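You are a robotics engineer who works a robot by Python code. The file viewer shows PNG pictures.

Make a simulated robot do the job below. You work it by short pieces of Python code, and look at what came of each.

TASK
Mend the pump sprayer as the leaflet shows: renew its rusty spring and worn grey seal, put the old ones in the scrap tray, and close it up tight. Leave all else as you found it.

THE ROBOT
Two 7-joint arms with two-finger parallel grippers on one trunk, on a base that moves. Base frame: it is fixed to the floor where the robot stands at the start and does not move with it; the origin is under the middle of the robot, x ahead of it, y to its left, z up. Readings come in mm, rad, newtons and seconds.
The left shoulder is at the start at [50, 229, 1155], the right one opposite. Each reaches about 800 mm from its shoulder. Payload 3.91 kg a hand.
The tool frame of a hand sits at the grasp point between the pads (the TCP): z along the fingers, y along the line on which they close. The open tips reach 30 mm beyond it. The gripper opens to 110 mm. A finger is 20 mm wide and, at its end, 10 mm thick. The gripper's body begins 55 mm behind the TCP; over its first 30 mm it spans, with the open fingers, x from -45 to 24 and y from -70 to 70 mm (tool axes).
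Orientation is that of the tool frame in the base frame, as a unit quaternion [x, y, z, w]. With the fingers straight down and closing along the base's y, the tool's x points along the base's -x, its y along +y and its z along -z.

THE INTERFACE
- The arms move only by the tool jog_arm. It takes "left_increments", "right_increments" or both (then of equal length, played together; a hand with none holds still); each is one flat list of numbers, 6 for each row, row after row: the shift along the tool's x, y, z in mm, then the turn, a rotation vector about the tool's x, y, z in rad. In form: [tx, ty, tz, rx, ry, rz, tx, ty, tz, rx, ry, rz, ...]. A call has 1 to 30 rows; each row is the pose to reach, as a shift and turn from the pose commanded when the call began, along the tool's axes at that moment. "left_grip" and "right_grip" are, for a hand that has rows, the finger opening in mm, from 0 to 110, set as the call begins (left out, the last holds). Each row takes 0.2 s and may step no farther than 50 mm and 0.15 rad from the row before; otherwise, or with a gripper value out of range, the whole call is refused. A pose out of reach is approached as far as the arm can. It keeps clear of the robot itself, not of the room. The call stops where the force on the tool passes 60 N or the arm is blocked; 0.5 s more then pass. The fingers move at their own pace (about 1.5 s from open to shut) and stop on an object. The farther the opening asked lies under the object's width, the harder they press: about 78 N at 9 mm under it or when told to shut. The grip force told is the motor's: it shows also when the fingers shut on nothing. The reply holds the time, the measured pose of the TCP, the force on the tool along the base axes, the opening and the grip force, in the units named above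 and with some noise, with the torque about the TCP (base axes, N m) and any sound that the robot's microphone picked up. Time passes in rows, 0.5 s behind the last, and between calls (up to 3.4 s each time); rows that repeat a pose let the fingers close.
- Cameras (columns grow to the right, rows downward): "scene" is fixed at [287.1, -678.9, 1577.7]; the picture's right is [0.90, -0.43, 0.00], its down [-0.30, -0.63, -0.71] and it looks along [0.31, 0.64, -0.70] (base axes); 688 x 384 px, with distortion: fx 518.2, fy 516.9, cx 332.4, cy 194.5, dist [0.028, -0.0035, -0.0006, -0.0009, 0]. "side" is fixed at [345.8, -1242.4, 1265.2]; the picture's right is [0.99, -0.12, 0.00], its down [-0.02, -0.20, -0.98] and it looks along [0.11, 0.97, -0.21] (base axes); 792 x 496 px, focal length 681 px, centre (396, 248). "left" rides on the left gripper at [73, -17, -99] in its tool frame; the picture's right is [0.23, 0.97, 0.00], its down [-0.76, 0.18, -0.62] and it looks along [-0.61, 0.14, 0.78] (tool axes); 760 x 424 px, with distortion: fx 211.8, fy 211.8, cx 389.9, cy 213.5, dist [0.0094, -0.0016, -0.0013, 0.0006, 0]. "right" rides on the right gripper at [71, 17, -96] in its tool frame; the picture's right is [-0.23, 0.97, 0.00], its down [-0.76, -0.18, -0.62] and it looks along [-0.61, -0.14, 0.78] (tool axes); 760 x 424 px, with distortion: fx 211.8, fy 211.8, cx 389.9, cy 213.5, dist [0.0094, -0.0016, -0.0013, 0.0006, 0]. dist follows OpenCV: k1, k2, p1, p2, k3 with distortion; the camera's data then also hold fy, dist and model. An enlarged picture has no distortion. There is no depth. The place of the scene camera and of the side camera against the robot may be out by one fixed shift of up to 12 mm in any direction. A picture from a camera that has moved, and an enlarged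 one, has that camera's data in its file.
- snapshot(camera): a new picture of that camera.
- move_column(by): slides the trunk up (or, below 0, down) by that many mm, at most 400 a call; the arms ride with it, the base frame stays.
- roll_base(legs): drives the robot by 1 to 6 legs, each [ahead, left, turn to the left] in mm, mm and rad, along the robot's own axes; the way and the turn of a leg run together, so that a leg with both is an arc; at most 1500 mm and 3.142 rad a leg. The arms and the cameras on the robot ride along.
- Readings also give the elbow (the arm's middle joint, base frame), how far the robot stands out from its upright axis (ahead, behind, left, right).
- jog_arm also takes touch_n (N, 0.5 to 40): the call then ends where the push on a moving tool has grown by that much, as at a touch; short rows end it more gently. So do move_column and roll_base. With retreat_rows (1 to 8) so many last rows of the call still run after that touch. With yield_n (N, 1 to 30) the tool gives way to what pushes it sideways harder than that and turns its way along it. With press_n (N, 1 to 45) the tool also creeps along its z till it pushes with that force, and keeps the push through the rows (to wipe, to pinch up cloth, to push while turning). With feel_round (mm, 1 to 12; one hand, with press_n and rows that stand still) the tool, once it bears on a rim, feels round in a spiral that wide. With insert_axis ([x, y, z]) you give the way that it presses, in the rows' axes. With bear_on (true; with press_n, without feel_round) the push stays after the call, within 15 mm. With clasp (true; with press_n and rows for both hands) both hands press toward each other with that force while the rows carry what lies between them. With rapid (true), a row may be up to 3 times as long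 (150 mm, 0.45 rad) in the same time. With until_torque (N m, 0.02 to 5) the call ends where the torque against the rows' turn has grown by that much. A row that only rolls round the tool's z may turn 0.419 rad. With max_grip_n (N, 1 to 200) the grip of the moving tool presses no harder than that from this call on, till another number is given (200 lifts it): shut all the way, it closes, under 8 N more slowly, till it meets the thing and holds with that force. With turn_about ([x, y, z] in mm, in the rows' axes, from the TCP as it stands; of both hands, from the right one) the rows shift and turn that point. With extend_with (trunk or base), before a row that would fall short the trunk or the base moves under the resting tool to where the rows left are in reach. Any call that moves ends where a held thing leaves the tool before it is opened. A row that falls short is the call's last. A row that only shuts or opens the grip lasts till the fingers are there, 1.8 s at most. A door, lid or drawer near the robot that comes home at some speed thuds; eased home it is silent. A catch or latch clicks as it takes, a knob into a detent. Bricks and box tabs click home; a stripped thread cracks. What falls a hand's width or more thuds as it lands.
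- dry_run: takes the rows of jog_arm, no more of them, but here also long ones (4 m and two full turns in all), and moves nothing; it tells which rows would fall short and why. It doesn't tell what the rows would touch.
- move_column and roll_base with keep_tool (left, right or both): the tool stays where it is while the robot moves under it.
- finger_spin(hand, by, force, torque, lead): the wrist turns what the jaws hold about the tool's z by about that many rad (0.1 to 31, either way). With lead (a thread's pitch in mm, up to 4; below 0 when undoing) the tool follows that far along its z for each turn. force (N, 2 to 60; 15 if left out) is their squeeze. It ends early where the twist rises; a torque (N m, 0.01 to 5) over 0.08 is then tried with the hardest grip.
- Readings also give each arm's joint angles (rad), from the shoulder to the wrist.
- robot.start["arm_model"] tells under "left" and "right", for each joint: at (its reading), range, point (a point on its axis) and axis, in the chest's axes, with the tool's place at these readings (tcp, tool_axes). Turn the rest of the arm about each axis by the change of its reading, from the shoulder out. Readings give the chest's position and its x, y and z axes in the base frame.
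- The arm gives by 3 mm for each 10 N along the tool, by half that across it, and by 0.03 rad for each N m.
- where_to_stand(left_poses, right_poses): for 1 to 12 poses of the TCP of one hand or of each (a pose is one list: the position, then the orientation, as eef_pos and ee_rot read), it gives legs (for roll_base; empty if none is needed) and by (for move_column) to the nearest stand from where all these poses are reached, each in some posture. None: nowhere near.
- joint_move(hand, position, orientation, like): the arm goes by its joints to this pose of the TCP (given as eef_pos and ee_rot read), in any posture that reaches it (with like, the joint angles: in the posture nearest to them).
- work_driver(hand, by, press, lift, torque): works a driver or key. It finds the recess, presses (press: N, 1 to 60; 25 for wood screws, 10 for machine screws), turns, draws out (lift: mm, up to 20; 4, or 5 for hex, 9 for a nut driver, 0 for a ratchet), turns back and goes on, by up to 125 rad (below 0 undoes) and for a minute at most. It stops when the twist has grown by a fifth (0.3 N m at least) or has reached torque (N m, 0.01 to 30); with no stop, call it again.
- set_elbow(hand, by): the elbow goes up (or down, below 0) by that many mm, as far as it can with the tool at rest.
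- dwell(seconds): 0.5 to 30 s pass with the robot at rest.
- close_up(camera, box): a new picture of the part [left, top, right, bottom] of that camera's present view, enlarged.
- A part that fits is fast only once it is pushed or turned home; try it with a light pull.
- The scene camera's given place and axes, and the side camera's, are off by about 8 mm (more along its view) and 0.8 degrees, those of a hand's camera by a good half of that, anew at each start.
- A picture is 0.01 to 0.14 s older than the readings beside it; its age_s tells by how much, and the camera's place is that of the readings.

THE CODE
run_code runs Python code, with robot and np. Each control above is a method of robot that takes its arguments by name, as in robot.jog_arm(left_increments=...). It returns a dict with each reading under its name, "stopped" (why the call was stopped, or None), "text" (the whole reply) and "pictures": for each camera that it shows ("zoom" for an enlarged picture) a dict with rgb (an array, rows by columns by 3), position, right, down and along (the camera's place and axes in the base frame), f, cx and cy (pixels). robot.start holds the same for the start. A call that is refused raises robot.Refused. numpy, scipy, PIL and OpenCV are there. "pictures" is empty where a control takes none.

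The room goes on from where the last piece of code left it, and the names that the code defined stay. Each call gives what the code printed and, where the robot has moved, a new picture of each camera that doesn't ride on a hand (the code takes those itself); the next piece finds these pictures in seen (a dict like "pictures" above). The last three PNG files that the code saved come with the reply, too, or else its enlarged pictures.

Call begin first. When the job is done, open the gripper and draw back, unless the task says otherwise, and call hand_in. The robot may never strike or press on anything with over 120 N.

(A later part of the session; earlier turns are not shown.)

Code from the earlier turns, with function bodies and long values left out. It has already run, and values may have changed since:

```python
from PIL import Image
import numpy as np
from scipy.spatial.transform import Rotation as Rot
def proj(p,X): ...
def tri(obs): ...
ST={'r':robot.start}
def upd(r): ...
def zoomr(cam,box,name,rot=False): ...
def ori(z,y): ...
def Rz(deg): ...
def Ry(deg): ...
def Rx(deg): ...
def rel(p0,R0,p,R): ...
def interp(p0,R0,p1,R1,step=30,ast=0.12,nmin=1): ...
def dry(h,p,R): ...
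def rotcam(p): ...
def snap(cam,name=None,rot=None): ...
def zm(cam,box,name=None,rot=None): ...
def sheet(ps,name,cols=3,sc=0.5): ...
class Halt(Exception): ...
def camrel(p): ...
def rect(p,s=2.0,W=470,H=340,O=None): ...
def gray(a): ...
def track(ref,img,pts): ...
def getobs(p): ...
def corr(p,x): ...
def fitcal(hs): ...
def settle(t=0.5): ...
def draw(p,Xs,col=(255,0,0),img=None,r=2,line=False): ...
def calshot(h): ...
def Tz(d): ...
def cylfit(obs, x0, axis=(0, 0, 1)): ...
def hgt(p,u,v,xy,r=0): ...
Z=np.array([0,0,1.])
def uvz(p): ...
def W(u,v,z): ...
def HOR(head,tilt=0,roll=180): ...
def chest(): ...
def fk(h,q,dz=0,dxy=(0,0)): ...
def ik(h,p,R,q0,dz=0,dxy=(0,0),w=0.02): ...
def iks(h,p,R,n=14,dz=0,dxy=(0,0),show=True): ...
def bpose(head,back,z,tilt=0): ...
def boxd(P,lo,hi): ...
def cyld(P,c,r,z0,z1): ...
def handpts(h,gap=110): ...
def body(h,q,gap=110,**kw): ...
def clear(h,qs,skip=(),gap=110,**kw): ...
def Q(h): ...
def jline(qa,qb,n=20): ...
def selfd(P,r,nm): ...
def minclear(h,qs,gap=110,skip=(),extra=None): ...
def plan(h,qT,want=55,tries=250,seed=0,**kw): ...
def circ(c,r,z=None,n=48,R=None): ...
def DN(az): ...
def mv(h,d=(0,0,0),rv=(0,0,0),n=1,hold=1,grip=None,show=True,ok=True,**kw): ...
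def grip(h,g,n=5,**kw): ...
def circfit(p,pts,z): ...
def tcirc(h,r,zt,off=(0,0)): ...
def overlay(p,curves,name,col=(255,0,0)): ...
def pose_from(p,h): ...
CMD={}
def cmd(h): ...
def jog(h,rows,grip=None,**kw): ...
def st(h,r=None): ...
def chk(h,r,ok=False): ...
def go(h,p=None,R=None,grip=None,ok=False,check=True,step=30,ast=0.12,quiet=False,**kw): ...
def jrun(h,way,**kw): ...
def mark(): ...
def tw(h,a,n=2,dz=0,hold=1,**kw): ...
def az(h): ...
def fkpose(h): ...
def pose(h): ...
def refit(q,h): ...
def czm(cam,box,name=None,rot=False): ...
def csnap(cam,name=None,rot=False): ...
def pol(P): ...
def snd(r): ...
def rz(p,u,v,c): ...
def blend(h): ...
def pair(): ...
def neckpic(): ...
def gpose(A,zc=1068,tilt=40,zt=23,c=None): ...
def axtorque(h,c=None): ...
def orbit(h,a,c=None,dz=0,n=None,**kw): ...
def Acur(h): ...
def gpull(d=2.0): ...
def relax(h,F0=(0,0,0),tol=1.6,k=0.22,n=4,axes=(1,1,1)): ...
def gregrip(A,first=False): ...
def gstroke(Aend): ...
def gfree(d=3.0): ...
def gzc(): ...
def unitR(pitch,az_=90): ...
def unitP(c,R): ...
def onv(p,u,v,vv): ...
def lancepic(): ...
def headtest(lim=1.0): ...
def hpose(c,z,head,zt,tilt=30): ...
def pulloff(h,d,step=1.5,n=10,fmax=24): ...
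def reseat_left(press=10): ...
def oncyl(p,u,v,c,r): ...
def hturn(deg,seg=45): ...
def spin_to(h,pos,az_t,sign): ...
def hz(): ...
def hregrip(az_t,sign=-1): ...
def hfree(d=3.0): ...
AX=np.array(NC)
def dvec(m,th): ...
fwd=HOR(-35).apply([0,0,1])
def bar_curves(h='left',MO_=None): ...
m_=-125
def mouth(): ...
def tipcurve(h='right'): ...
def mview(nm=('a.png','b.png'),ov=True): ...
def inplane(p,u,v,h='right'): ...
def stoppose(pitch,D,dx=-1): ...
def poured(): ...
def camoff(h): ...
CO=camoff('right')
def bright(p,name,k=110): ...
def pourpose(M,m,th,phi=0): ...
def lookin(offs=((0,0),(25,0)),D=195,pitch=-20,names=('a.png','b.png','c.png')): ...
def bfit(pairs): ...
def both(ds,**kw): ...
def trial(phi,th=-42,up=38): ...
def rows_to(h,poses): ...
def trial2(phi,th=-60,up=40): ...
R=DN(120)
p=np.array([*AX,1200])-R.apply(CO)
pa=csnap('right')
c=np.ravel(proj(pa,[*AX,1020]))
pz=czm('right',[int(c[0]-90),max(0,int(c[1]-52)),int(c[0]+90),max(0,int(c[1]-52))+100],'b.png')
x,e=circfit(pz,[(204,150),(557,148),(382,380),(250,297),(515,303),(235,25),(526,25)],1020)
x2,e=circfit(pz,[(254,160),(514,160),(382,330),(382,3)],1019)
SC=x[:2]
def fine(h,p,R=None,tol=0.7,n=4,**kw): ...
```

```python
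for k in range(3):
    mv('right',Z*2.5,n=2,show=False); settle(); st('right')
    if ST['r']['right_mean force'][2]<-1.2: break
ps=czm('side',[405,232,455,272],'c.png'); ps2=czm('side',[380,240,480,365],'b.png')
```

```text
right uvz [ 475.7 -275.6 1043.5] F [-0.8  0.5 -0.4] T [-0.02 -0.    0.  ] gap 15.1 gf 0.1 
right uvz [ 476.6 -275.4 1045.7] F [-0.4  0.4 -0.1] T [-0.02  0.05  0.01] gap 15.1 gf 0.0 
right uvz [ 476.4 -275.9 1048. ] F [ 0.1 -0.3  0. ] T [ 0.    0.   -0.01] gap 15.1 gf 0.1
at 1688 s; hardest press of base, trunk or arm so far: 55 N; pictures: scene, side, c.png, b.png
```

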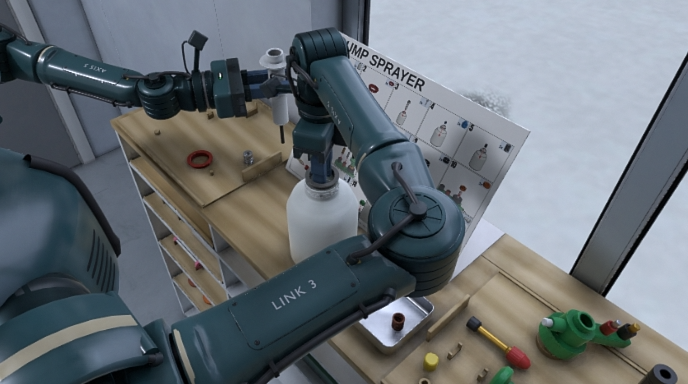

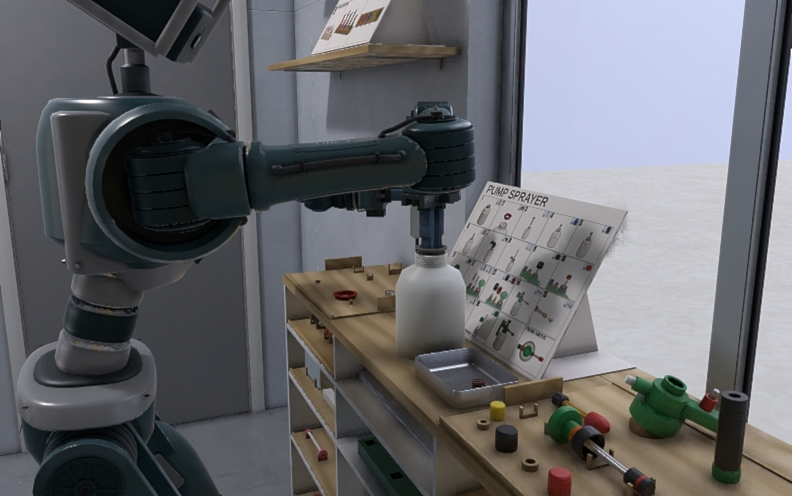

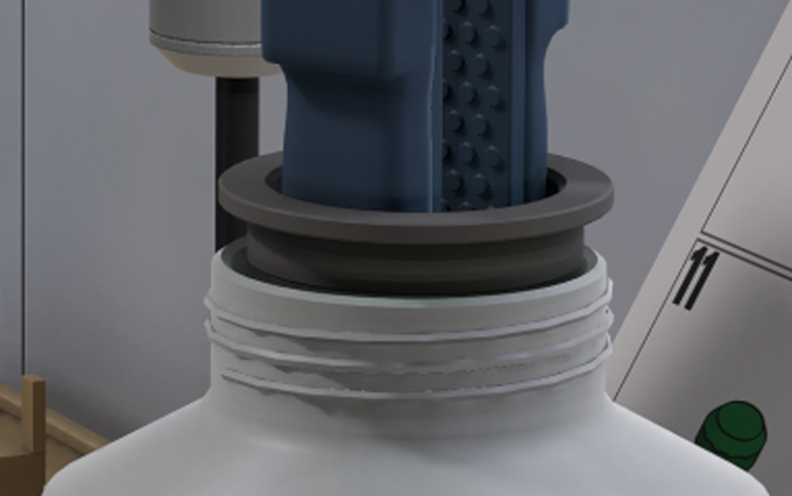

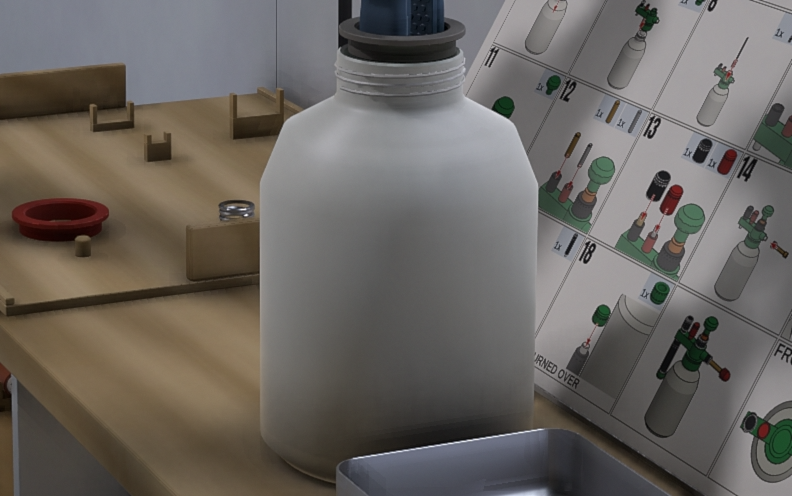

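```python
CMD.pop('right',None)
go('right',[*SC,1085],DN(120),step=8)
go('right',W(466,-426,1070),DN(172),step=20)
q,e,a_=ik('right',W(466,-426,875),DN(172),Q('right')); print(q.round(2),e,clear('right',q,gap=15))
go('right',W(466,-426,895),DN(172),step=12,touch_n=3)
pa=csnap('right','a.png')
go('right',W(466,-426,868),DN(172),step=1.5,touch_n=1.5,ok=True)
grip('right',3,n=4); CMD.pop('right',None)
go('right',W(466,-426,1000),DN(172),step=12)
pa=csnap('right','b.png')
```

```text
right uvz [ 474.7 -274.1 1086. ] err [-0.1  1.2  1. ] ang 0.003 F [ 0.1  0.1 -0.1] gap 15.1 gf 0.0 elb [ 348. -542. 1225.] 
right uvz [ 465.9 -426.1 1072.1] err [-0.1 -0.1  2.1] ang 0.005 F [ 0.1  0.  -0.2] gap 15.1 gf 0.1 elb [ 301. -670. 1200.] 
[ 1.32  0.68 -1.6   1.68 -1.78  1.41 -1.99] 0.00028887340807850874 {'bench': (-4, 'hand'), 'tray': (-24, 'hand'), 'bottle': (17, 'hand'), 'parts': (61, 'hand'), 'neck': (48, 'hand')}
right uvz [ 467.5 -425.6  894.8] err [ 1.5  0.4 -0.2] ang 0.005 F [-0.2 -0.2  0. ] gap 15.2 gf 0.0 elb [ 295. -665. 1125.] 
right uvz [ 465.4 -426.   874.5] err [-0.6  0.   6.5] ang 0.003 F [ 0.3 -0.3  0.6] gap 15.2 gf 0.0 elb [ 291. -666. 1118.] STOP stopped in row 15 (right hand): the force on the tool changed by as much as was 
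right uvz [ 465.4 -426.   874.5] F [ 0.1 -0.   0.1] T [0.03 0.01 0.04] gap 4.5 gf 0.0 
right uvz [ 466.3 -427.1 1001.4] err [ 0.3 -1.1  1.4] ang 0.005 F [0.  0.  0.3] gap 4.5 gf 0.1 elb [ 296. -677. 1173.]
at 1709 s; hardest press of base, trunk or arm so far: 55 N; pictures: scene, side, a.png, b.png
```

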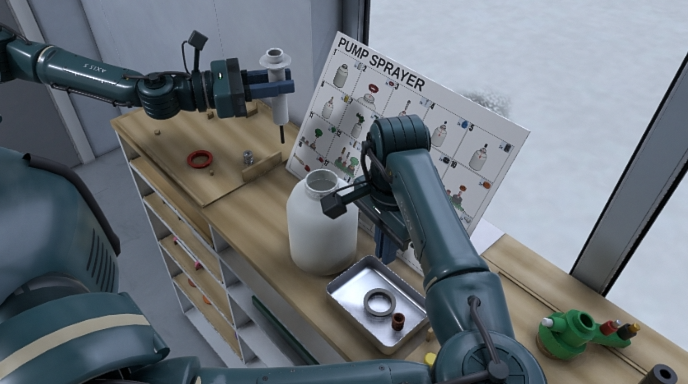

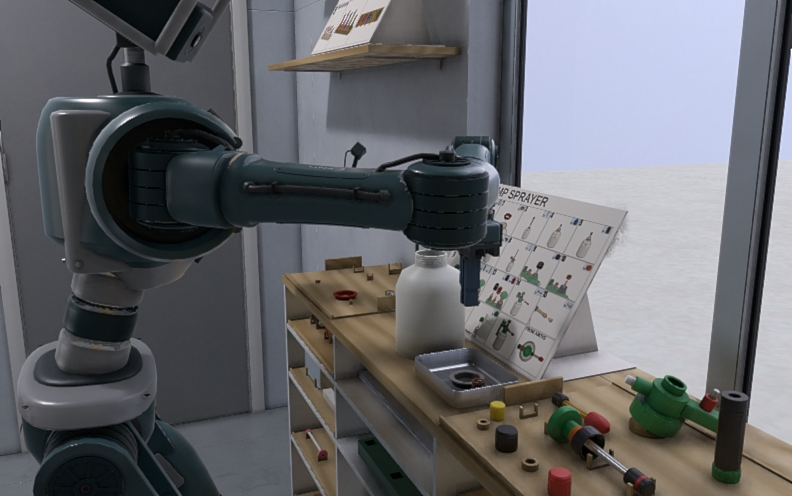

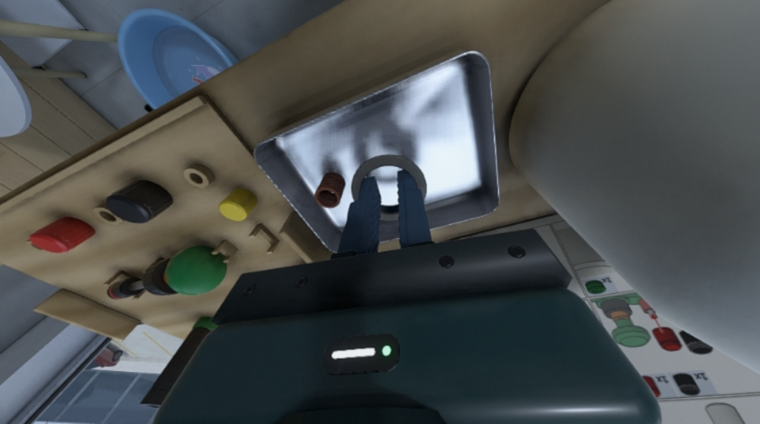

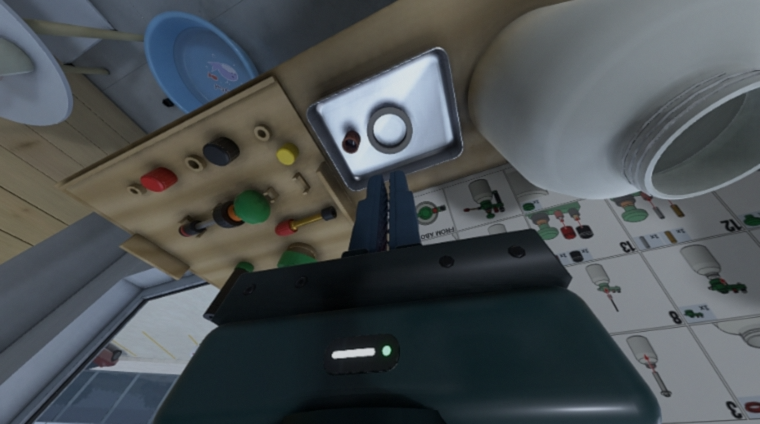

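```python
go('right',W(440,-480,1150),DN(150),grip=50,step=25)
go('right',W(440,-450,1290),DN(130),step=25)
HO=W(475,-275,1228)
go('left',*pourpose(W(510,-160,1228),-120,90),step=20,ast=0.08)
go('left',*pourpose(HO,m_,90),step=20,ast=0.08)
R=DN(120); p=mouth()[0]+Z*170-R.apply(CO); print(uvz(p))
go('right',p,R,step=25)
pa=csnap('right'); c=np.ravel(proj(pa,mouth()[0]-Z*60)); print(c)
y0=max(0,int(c[1]-28)); pz=czm('right',[int(c[0]-50),y0,int(c[0]+50),y0+56]); bright(pz,'a.png',120)
pl=czm('left',[250,20,530,176]); overlay(pl,bar_curves(),'b.png')
```

```text
right uvz [ 439.3 -479.  1151.6] err [-0.7  1.   1.6] ang 0.005 F [-0.4 -0.2  0. ] gap 50.0 gf 0.0 elb [ 256. -704. 1258.] 
right uvz [ 441.5 -449.4 1290.4] err [1.5 0.6 0.4] ang 0.006 F [ 0.  -0.1 -0.1] gap 50.0 gf 0.0 elb [ 232. -642. 1376.] 
left uvz [ 507.1 -157.  1173.1] err [ 0.8  1.5 -0.5] ang 0.003 F [-0.4  0.4 -0.4] gap 26.8 gf 45.4 elb [ 238.  221. 1166.] 
left uvz [ 471.9 -275.5 1172.2] err [ 0.5 -2.2 -1.4] ang 0.004 F [ 0.2  0.2 -1. ] gap 26.8 gf 45.1 elb [ 314.  136. 1164.] 
[ 497.5 -355.5 1287.9]
right uvz [ 499.1 -356.2 1287.1] err [ 1.6 -0.8 -0.8] ang 0.003 F [-0.1  0.2 -0.4] gap 50.0 gf 0.0 elb [ 281. -540. 1375.] 
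[390.43735696  41.75693778]
at 1721 s; hardest press of base, trunk or arm so far: 55 N; pictures: scene, side, a.png, b.png
```

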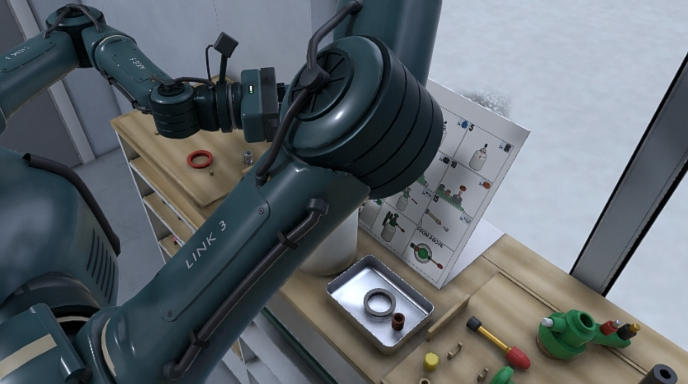

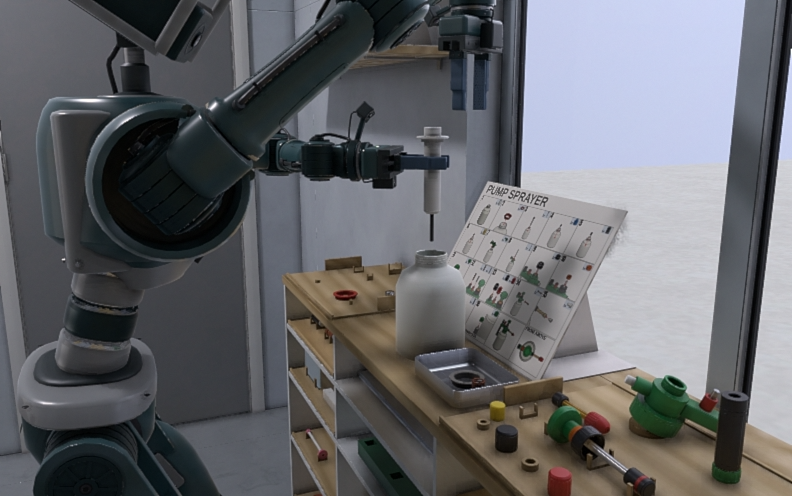

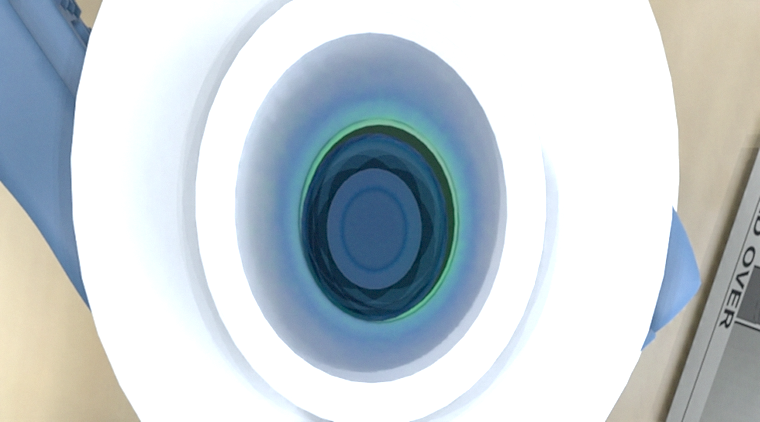

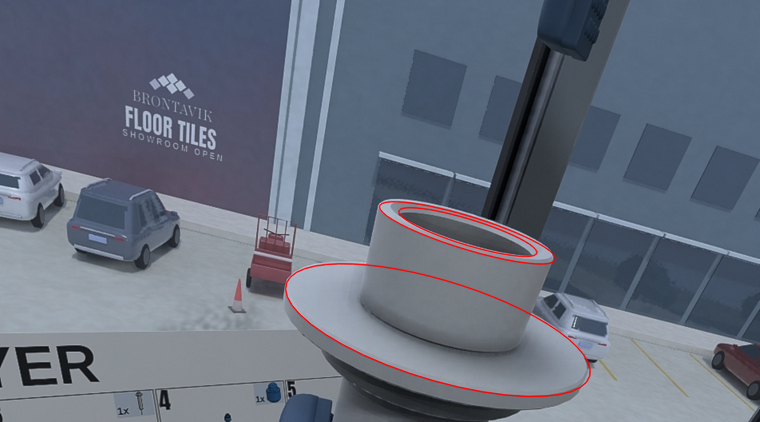

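```python
mo=mouth()[0]
go('right',mo+Z*50,DN(150),step=15)
go('right',mo+Z*19.3,DN(150),step=5,touch_n=3); fine('right',mo+Z*19.3,tol=0.9)
grip('right',15,n=7,max_grip_n=45); settle(); st('right'); st('left')
grip('left',70,n=6,max_grip_n=200); CMD.pop('left',None); CMD.pop('right',None)
go('left',pose('left')[0]-fwd*70,HOR(-35),step=12)
ps=czm('side',[360,110,500,280]); t=pose('right')[0]
overlay(ps,[tcirc('right',14,19.3),tcirc('right',26,33.3),tcirc('right',14,160),tcirc('right',3.5,207.7)],'b.png')
pl=czm('left',[200,20,600,243]); overlay(pl,[tcirc('right',14,19.3),tcirc('right',26,33.3),tcirc('right',14,160),tcirc('right',3.5,207.7)],'a.png')
```

```text
right uvz [ 474.6 -275.2 1275.9] err [-1.2  1.8 -0.6] ang 0.005 F [ 0.2 -0.   0.4] gap 50.0 gf 0.0 elb [ 293. -491. 1374.] 
right uvz [ 477.5 -277.2 1244.7] err [ 1.7 -0.2 -1.1] ang 0.005 F [-0.3  0.5  0.4] gap 50.0 gf 0.0 elb [ 300. -507. 1364.] 
right fine [ 476.2 -276.8 1246. ] err [0.4 0.1 0.2]
right uvz [ 475.  -277.1 1246.7] F [-0.3 -0.4  0. ] T [-0.01  0.02 -0.11] gap 26.1 gf 45.3 
right uvz [ 475.  -277.  1246.8] F [-0.6 -0.3  0.1] T [ 0.02  0.01 -0.18] gap 26.1 gf 45.8 
left uvz [ 472.4 -274.5 1173. ] F [ 0.5  0.8 -0.5] T [-0.01  0.02  0.14] gap 26.8 gf 45.7 
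left uvz [ 472.4 -275.4 1173. ] F [-0.1 -0.2  0.1] T [ 0.04 -0.01 -0.01] gap 70.2 gf 0.1 
left uvz [ 414.8 -233.8 1174.3] err [-0.2  1.4  1.3] ang 0.008 F [-0.1 -0.  -0.2] gap 70.2 gf 0.0 elb [ 284.  176. 1164.]
at 1734 s; hardest press of base, trunk or arm so far: 55 N; pictures: scene, side, b.png, a.png
```

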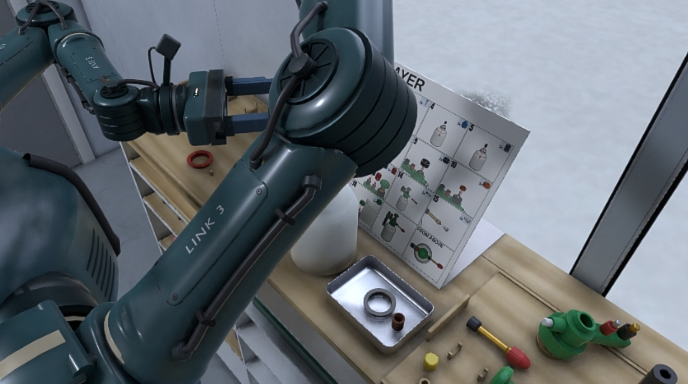

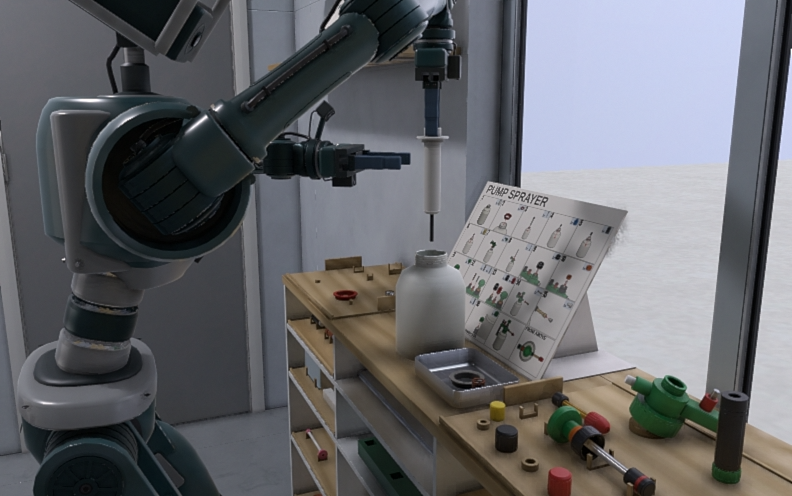

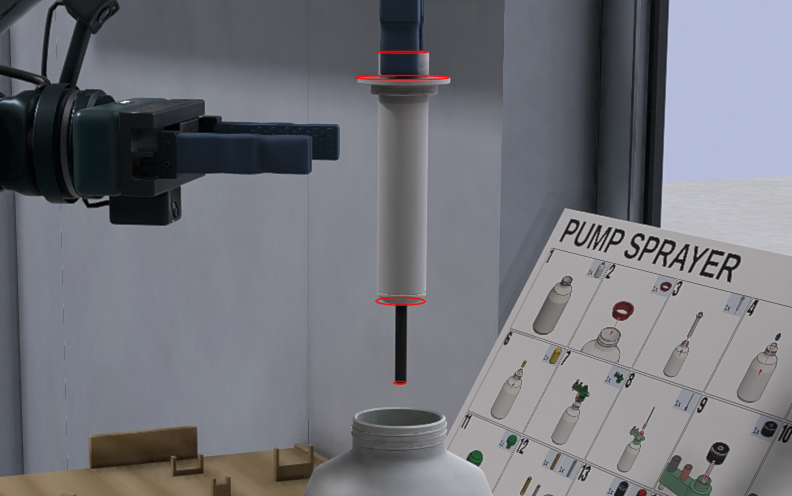

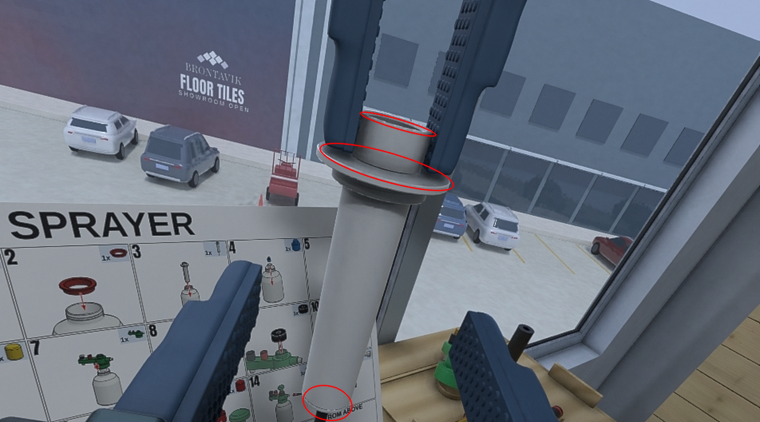

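```python
go('right',W(450,-480,1250),DN(150),step=25)
go('right',W(450,-600,1200),DN(150),step=25)
def simpath(h,way,gap=30,show=True):
    qq=Q(h); p0,R0=pose(h); worst={}
    for p,R in way:
        for pp,Rr in interp(p0,R0,p,R,40,0.2):
            qq,e,a=ik(h,pp,Rr,qq)
            for k,v in clear(h,qq,gap=gap).items():
                if k not in worst or v[0]<worst[k][0]: worst[k]=v
        p0,R0=p,R
        if show: print(qq.round(2),round(e,1),'elb',uvz(fk(h,qq)[2][3]).round(),worst); worst={}
wayL=[(W(450,-150,1090),HOR(-40,45)),(W(450,-50,1000),DN(-60)),(W(439,60,960),DN(-90)),(W(439,80,880),DN(-90)),(W(518,13,900),DN(-90)),(W(475,-275,1080),DN(-90))]
simpath('left',wayL)
```

```text
right uvz [ 452.3 -478.4 1250.1] err [2.3 1.6 0.1] ang 0.002 F [ 0.4 -0.1 -0.1] gap 26.1 gf 46.1 elb [ 241. -665. 1346.] 
right uvz [ 448.6 -601.4 1200.9] err [-1.4 -1.4  0.9] ang 0.001 F [ 0.3  0.1 -0.8] gap 26.1 gf 46.2 elb [ 196. -735. 1297.] 
[ 1.8   0.97 -1.66  2.24  1.24 -0.93 -2.41] 0.0 elb [ 237.  216. 1222.] {'neck': (62, 'hand'), 'bottle': (78, 'hand')}
[ 1.7   0.84 -1.7   1.92  1.57 -1.53 -3.  ] 13.6 elb [ 273.  188. 1205.] {'bottle': (79, 'hand')}
[ 2.18  0.82 -2.57  2.2   1.17 -1.03 -3.  ] 55.6 elb [ 242.  189. 1292.] {'bench': (50, 'hand')}
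[ 1.93  0.86 -2.57  2.08  0.96 -0.93 -3.  ] 48.7 elb [ 253.  200. 1238.] {'bench': (-27, 'hand')}
[ 1.98  0.62 -2.57  1.9   1.12 -0.76 -3.  ] 42.3 elb [ 296.  141. 1268.] {'bench': (-19, 'hand'), 'leaflet': (74, 'hand')}
[ 1.71  0.2  -1.48  1.63  1.57 -1.66 -3.  ] 36.9 elb [ 355.   13. 1226.] {'bench': (17, 'hand'), 'bottle': (4, 'hand'), 'neck': (4, 'hand')}
at 1739 s; hardest press of base, trunk or arm so far: 55 N; pictures: scene, side
```

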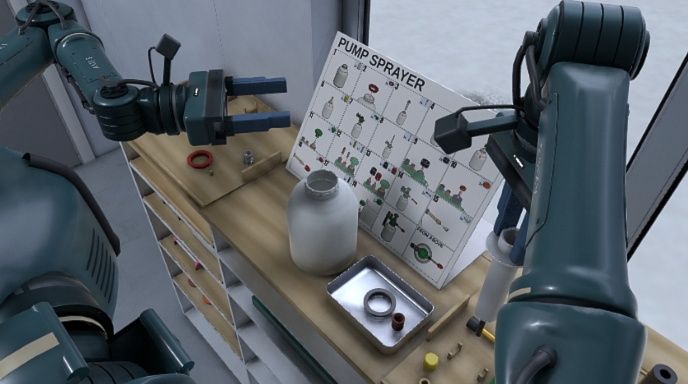

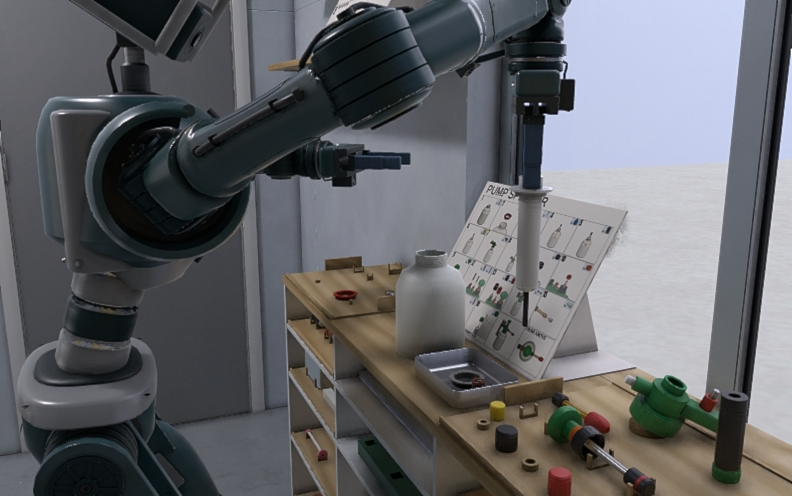

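```python
wayL=[(W(450,-150,1090),HOR(-25,45)),(W(450,-80,1010),DN(10)),(W(450,-20,1000),DN(100)),(W(455,80,960),DN(170)),(W(439,80,880),DN(170)),(W(439,80,1060),DN(170)),(W(475,-275,1080),DN(170)),(W(475,-275,1042),DN(170)),(W(475,-275,1080),DN(170)),(W(518,13,1060),DN(120)),(W(518,13,895),DN(120))]
simpath('left',wayL)
```

```text
[ 1.74  0.89 -1.58  2.29  1.05 -1.17 -2.04] 0.0 elb [ 259.  199. 1215.] {'neck': (61, 'hand'), 'bottle': (78, 'hand')}
[ 1.68  0.77 -1.64  1.83  1.65 -1.55 -1.9 ] 0.0 elb [ 287.  172. 1204.] {'bottle': (74, 'hand'), 'neck': (75, 'hand')}
[ 1.69  0.92 -1.69  1.85  1.63 -1.53 -0.48] 0.0 elb [ 253.  207. 1201.] {}
[ 1.63  1.12 -1.74  1.76  1.57 -1.45  0.47] 0.0 elb [ 204.  242. 1186.] {}
[ 1.49  1.12 -1.82  1.77  1.47 -1.26  0.5 ] 0.0 elb [ 203.  242. 1162.] {'bench': (1, 'hand')}
[ 1.81  1.15 -1.64  1.81  1.7  -1.69  0.48] 0.0 elb [ 192.  247. 1212.] {'bench': (37, 'hand'), 'shelf': (42, 'fore')}
[ 1.8   0.15 -1.6   1.36  1.79 -1.62  1.04] 0.0 elb [ 3.52e+02 -1.00e+00  1.25e+03] {'shelf': (38, 'fore'), 'bottle': (25, 'hand'), 'neck': (22, 'hand')}
[ 1.74  0.16 -1.64  1.39  1.75 -1.56  1.05] 0.0 elb [3.550e+02 1.000e+00 1.232e+03] {'bottle': (-11, 'hand'), 'neck': (-12, 'hand')}
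[ 1.8   0.15 -1.6   1.36  1.79 -1.62  1.04] 0.0 elb [ 3.52e+02 -1.00e+00  1.25e+03] {'bottle': (27, 'hand'), 'neck': (26, 'hand')}
[ 1.75  0.82 -1.61  1.5   1.68 -1.67 -0.37] 0.0 elb [ 273.  185. 1218.] {'bottle': (25, 'hand'), 'neck': (21, 'hand'), 'shelf': (40, 'fore')}
[ 1.47  0.81 -1.72  1.47  1.52 -1.34 -0.37] 0.0 elb [ 278.  181. 1154.] {'shelf': (72, 'fore'), 'leaflet': (47, 'hand'), 'bench': (16, 'hand')}
at 1739 s; hardest press of base, trunk or arm so far: 55 N; pictures: none, as the robot has not moved
```

```python
go('left',W(450,-150,1090),HOR(-25,45),grip=2,step=25,ast=0.1)
go('left',W(450,-80,1010),DN(10),step=25,ast=0.1)
go('left',W(450,-20,990),DN(100),step=25,ast=0.12)
go('left',W(475,80,945),DN(170),step=25,ast=0.12); print(Q('left'))
pa=csnap('left','a.png'); c=np.ravel(proj(pa,W(439,80,858))); print(c)
y0=max(0,int(c[1]-50)); pz=czm('left',[int(c[0]-90),y0,int(c[0]+90),y0+100],'b.png')
ps=czm('side',[325,278,405,328],'c.png')
```

```text
left uvz [ 449.3 -148.5 1090.3] err [-0.7  1.5  0.3] ang 0.004 F [-0.4 -0.5 -0.1] gap 0.0 gf 59.3 elb [ 257.  202. 1221.] 
left uvz [ 449.   -78.4 1009.4] err [-1.   1.6 -0.6] ang 0.006 F [ 0.   0.  -0.2] gap 0.0 gf 58.5 elb [ 284.  172. 1209.] 
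left uvz [450.3 -19.6 989.9] err [ 0.3  0.4 -0.1] ang 0.002 F [-0.1 -0.2 -0. ] gap 0.0 gf 59.0 elb [ 253.  206. 1203.] 
left uvz [474.3  81.2 943.7] err [-0.7  1.2 -1.3] ang 0.004 F [-0.2 -0.3  0.3] gap 0.0 gf 58.9 elb [ 219.  231. 1186.] 
[ 1.642  1.059 -1.81   1.663  1.59  -1.391  0.429]
[392.64563257 107.88053242]
at 1751 s; hardest press of base, trunk or arm so far: 55 N; pictures: scene, side, a.png, b.png, c.png
```

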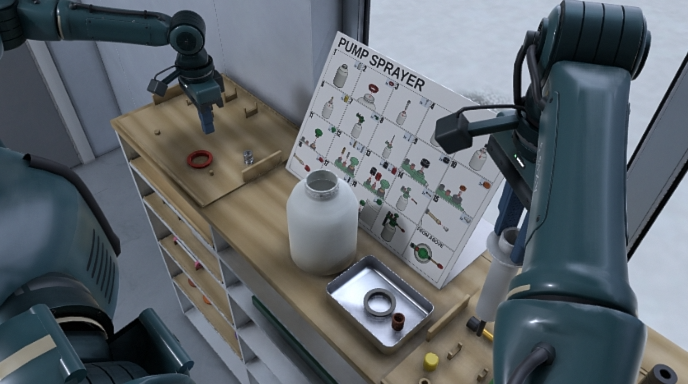

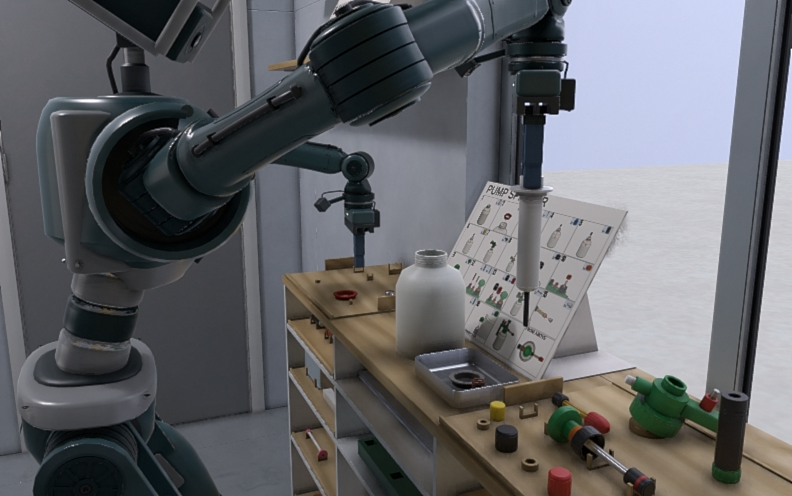

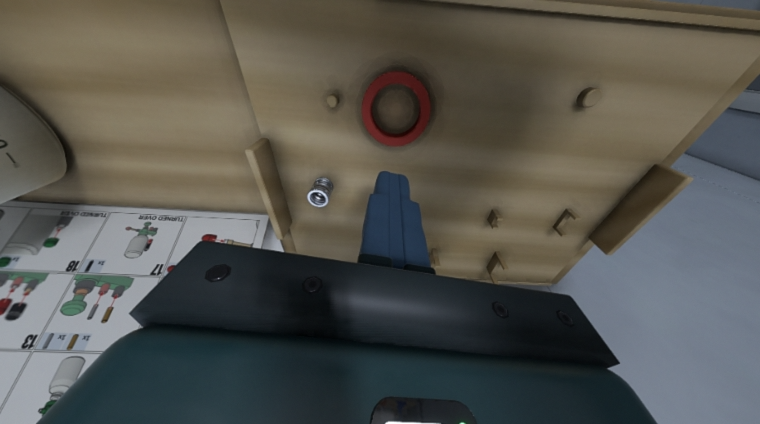

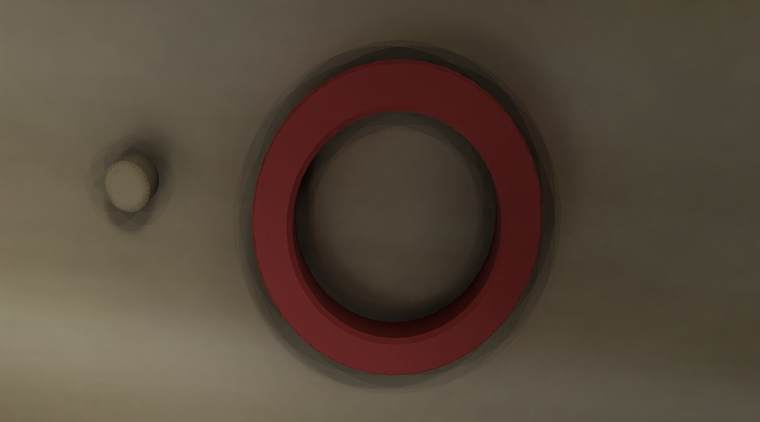

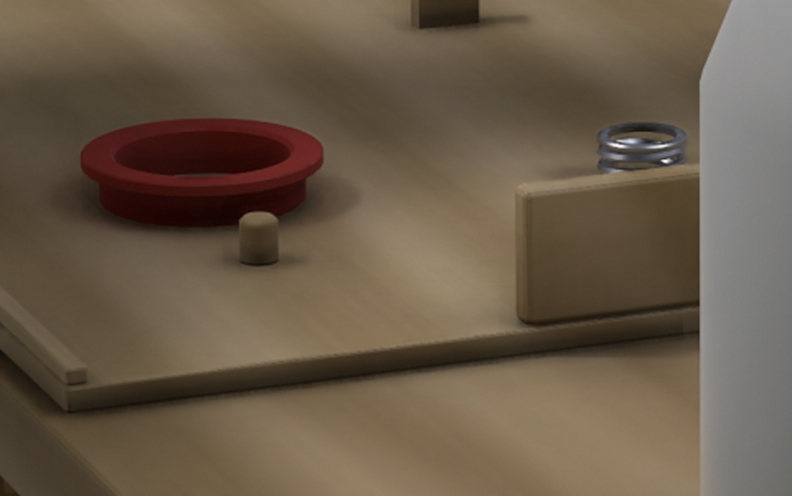

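```python
pts=[(398,59),(253,220),(542,215),(397,375),(296,105),(500,107),(296,333),(498,330)]
for z in (855,857,860):
    x,e=circfit(pz,pts,z); print(z,uvz([*x[:2],z]),x[2],e)
RS=circfit(pz,pts,857)[0][:2]
print('side top',hgt(ps,81,157,RS),hgt(ps,324,156,RS))
SPIC=czm('left',[290,168,360,207]); Image.fromarray(SPIC['rgb']).save('c.png')
go('left',[*RS,905],DN(170),step=15)
go('left',[*RS,879],DN(170),step=4,touch_n=3); fine('left',[*RS,878.5])
a=czm('left',[310,110,470,230],'a.png')
grip('left',12,n=4); grip('left',18,n=4); settle(); st('left')
mv('left',Z*15,n=3); settle(); st('left')
a=czm('left',[310,110,470,230],'a.png'); ps=czm('side',[325,268,405,318],'b.png')
```

```text
855 [442.9  82.9 855. ] 27.2 0.3
857 [442.5  82.9 857. ] 26.9 0.3
860 [441.8  82.7 860. ] 26.4 0.3
side top 856.8 855.8
left uvz [442.9  82.5 906.9] err [ 0.4 -0.4  1.9] ang 0.003 F [-0.2 -0.1  0.1] gap 0.0 gf 59.3 elb [ 201.  244. 1173.] 
left uvz [441.7  83.1 878.1] err [-0.8  0.2 -0.9] ang 0.004 F [ 0.3 -0.1 -0. ] gap 0.0 gf 59.3 elb [ 206.  239. 1164.] 
left fine [443.5  82.  878. ] err [ 0.9 -0.9 -0.5]
left uvz [443.5  82.  878. ] F [ 0.  -0.  -0.1] T [ 0.02 -0.01  0.  ] gap 12.2 gf 0.0 
left uvz [443.5  82.  878. ] F [-0.1 -0.1  0.1] T [ 0.01 -0.02 -0.02] gap 15.7 gf 0.1 
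left uvz [443.5  82.  878. ] F [-0.2 -0.   0.3] T [-0.01 -0.01  0.01] gap 15.7 gf 0.1 
left uvz [443.1  82.6 894. ] F [ 1.3  0.8 -0.3] T [-0.02 -0.01  0.03] gap 15.7 gf 0.0 
left uvz [443.2  82.7 894.2] F [ 0.1  0.  -0.3] T [-0.03 -0.01  0.05] gap 15.8 gf 0.1
at 1764 s; hardest press of base, trunk or arm so far: 55 N; pictures: scene, side, c.png, a.png, b.png
```

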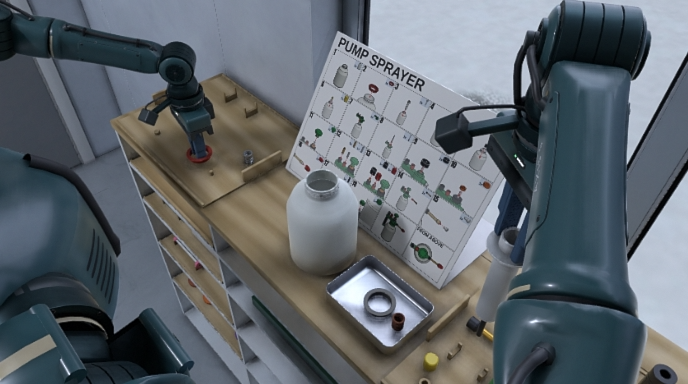

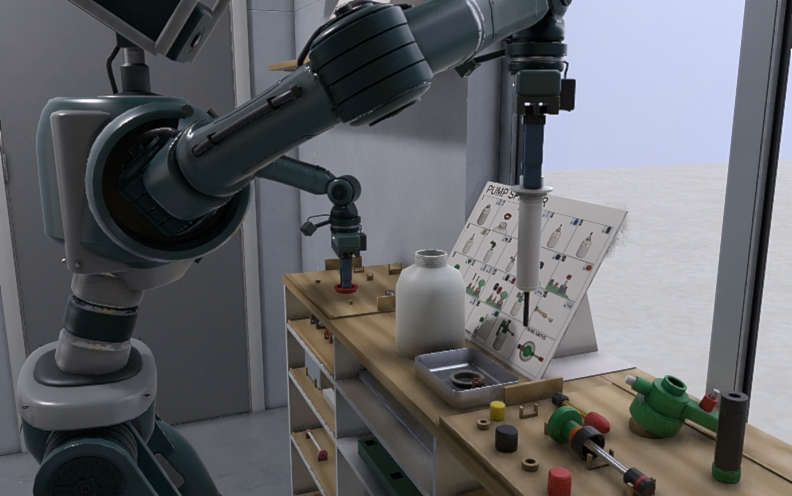

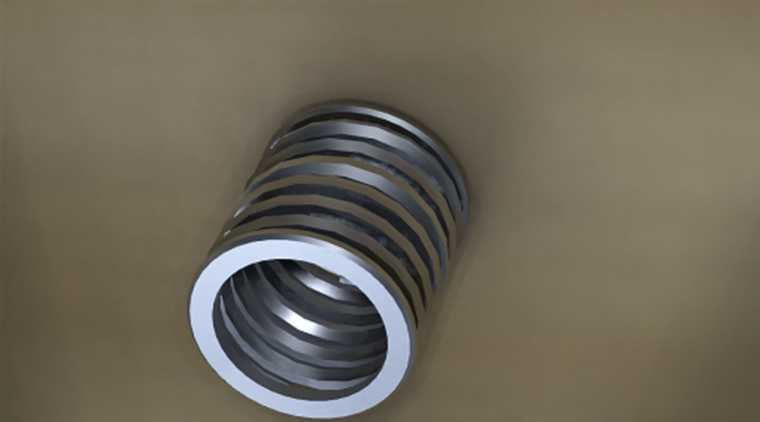

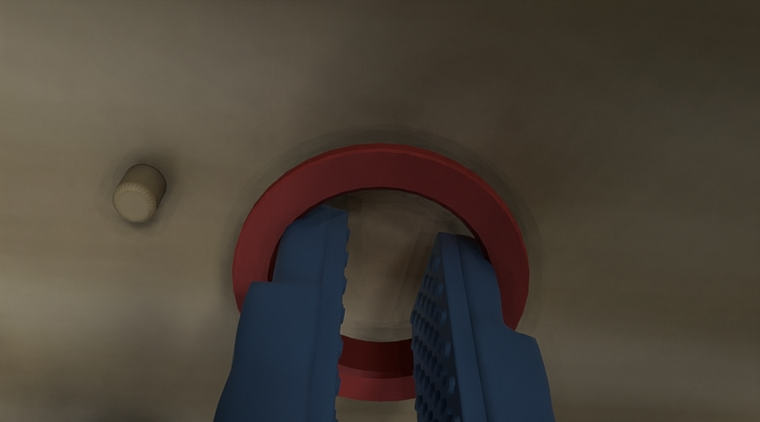

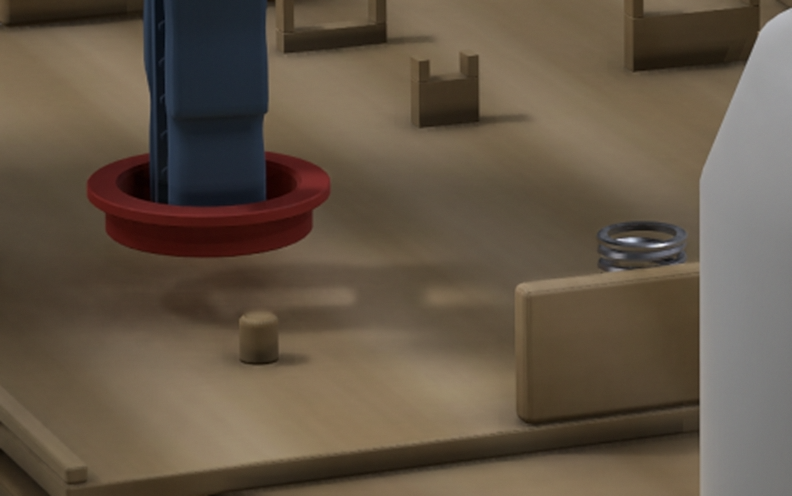

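```python
x,e=circfit(SPIC,[(189,305),(411,350),(278,238),(322,418),(225,255),(378,402),(365,268),(230,385)],871); print(uvz([*x[:2],871]),x[2],e); NS=x[:2]
CMD.pop('left',None)
go('left',W(445,60,950),DN(170),step=15)
go('left',W(445,-70,985),DN(170),step=25)
go('left',W(450,-140,1085),DN(170),step=25)
go('left',W(515,-275,1095),DN(170),step=25)
pa=csnap('left'); c=np.ravel(proj(pa,[*SC,1017])); print(c)
y0=max(0,int(c[1]-55)); pz=czm('left',[int(c[0]-100),y0,int(c[0]+100),y0+112],'a.png')
```

```text
[518.6  15.  871. ] 9.4 0.2
left uvz [443.8  58.1 949.5] err [-1.2 -1.9 -0.5] ang 0.006 F [-0.1  0.1  0.1] gap 15.8 gf 0.1 elb [ 206.  239. 1179.] 
left uvz [444.6 -69.8 986. ] err [-0.4  0.2  1. ] ang 0.005 F [-0.1  0.1 -0.2] gap 15.6 gf 0.0 elb [ 277.  180. 1208.] 
left uvz [ 447.8 -141.2 1082.2] err [-2.2 -1.2 -2.8] ang 0.003 F [ 0.1 -0.1  0. ] gap 15.6 gf 0.1 elb [ 309.  126. 1256.] 
left uvz [ 514.5 -274.1 1097. ] err [-0.5  0.9  2. ] ang 0.004 F [-0.1  0.  -0.3] gap 15.6 gf 0.0 elb [ 352.  -23. 1262.] 
[393.02614192 102.6268957 ]
at 1773 s; hardest press of base, trunk or arm so far: 55 N; pictures: scene, side, a.png
```

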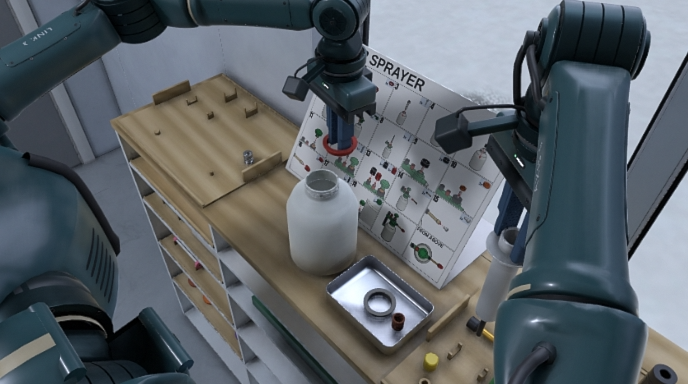

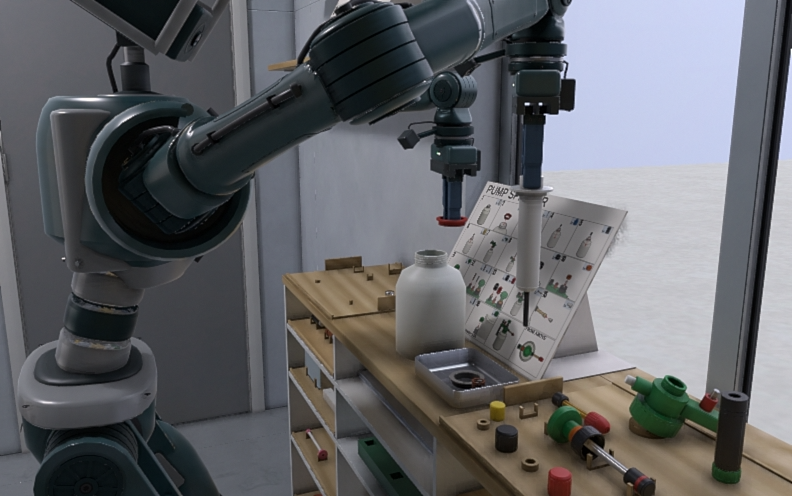

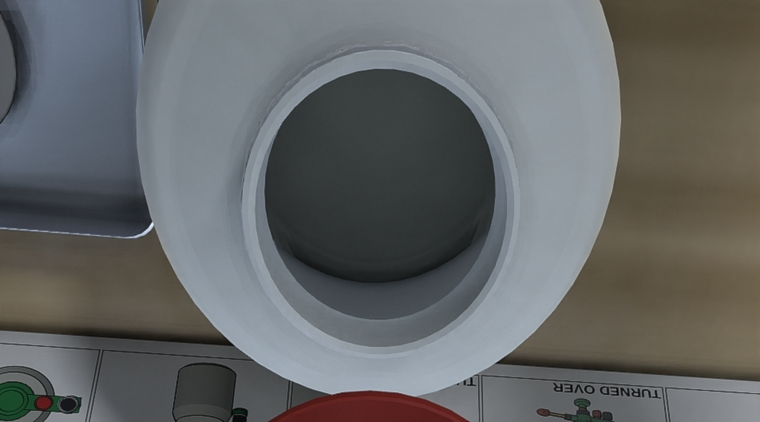

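```python
x,e=circfit(pz,[(382,49),(242,205),(520,203),(381,359),(283,95),(480,97),(285,317),(478,315)],1017); print(uvz([*x[:2],1017]),x[2],e); NL=x[:2]
x,e=circfit(a,[(385,143),(233,272),(529,275),(378,401),(275,183),(490,185)],894.2-21.5); t,R=pose('left'); 
so=Rot.from_matrix(np.eye(3)); print('seal centre at pick',uvz([*x[:2],873]),x[2],e)
go('left',[*NL,1062],DN(170),step=12); fine('left',[*NL,1056])
ps=czm('side',[405,222,455,262],'b.png'); pc=czm('scene',[292,155,352,205],'c.png'); a2=czm('left',[310,110,470,230],'a.png')
```

```text
[ 477.  -275.1 1017. ] 27.2 0.2
seal centre at pick [443.6  81.8 873. ] 26.9 0.3
left uvz [ 479.  -274.5 1062.4] err [1.9 0.6 0.4] ang 0.007 F [-0.1  0.5 -0.2] gap 15.6 gf 0.2 elb [ 3.520e+02 -1.000e+00  1.249e+03] 
left fine [ 477.4 -275.6 1056.2] err [ 0.4 -0.5  0.2]
at 1776 s; hardest press of base, trunk or arm so far: 55 N; pictures: scene, side, b.png, c.png, a.png
```

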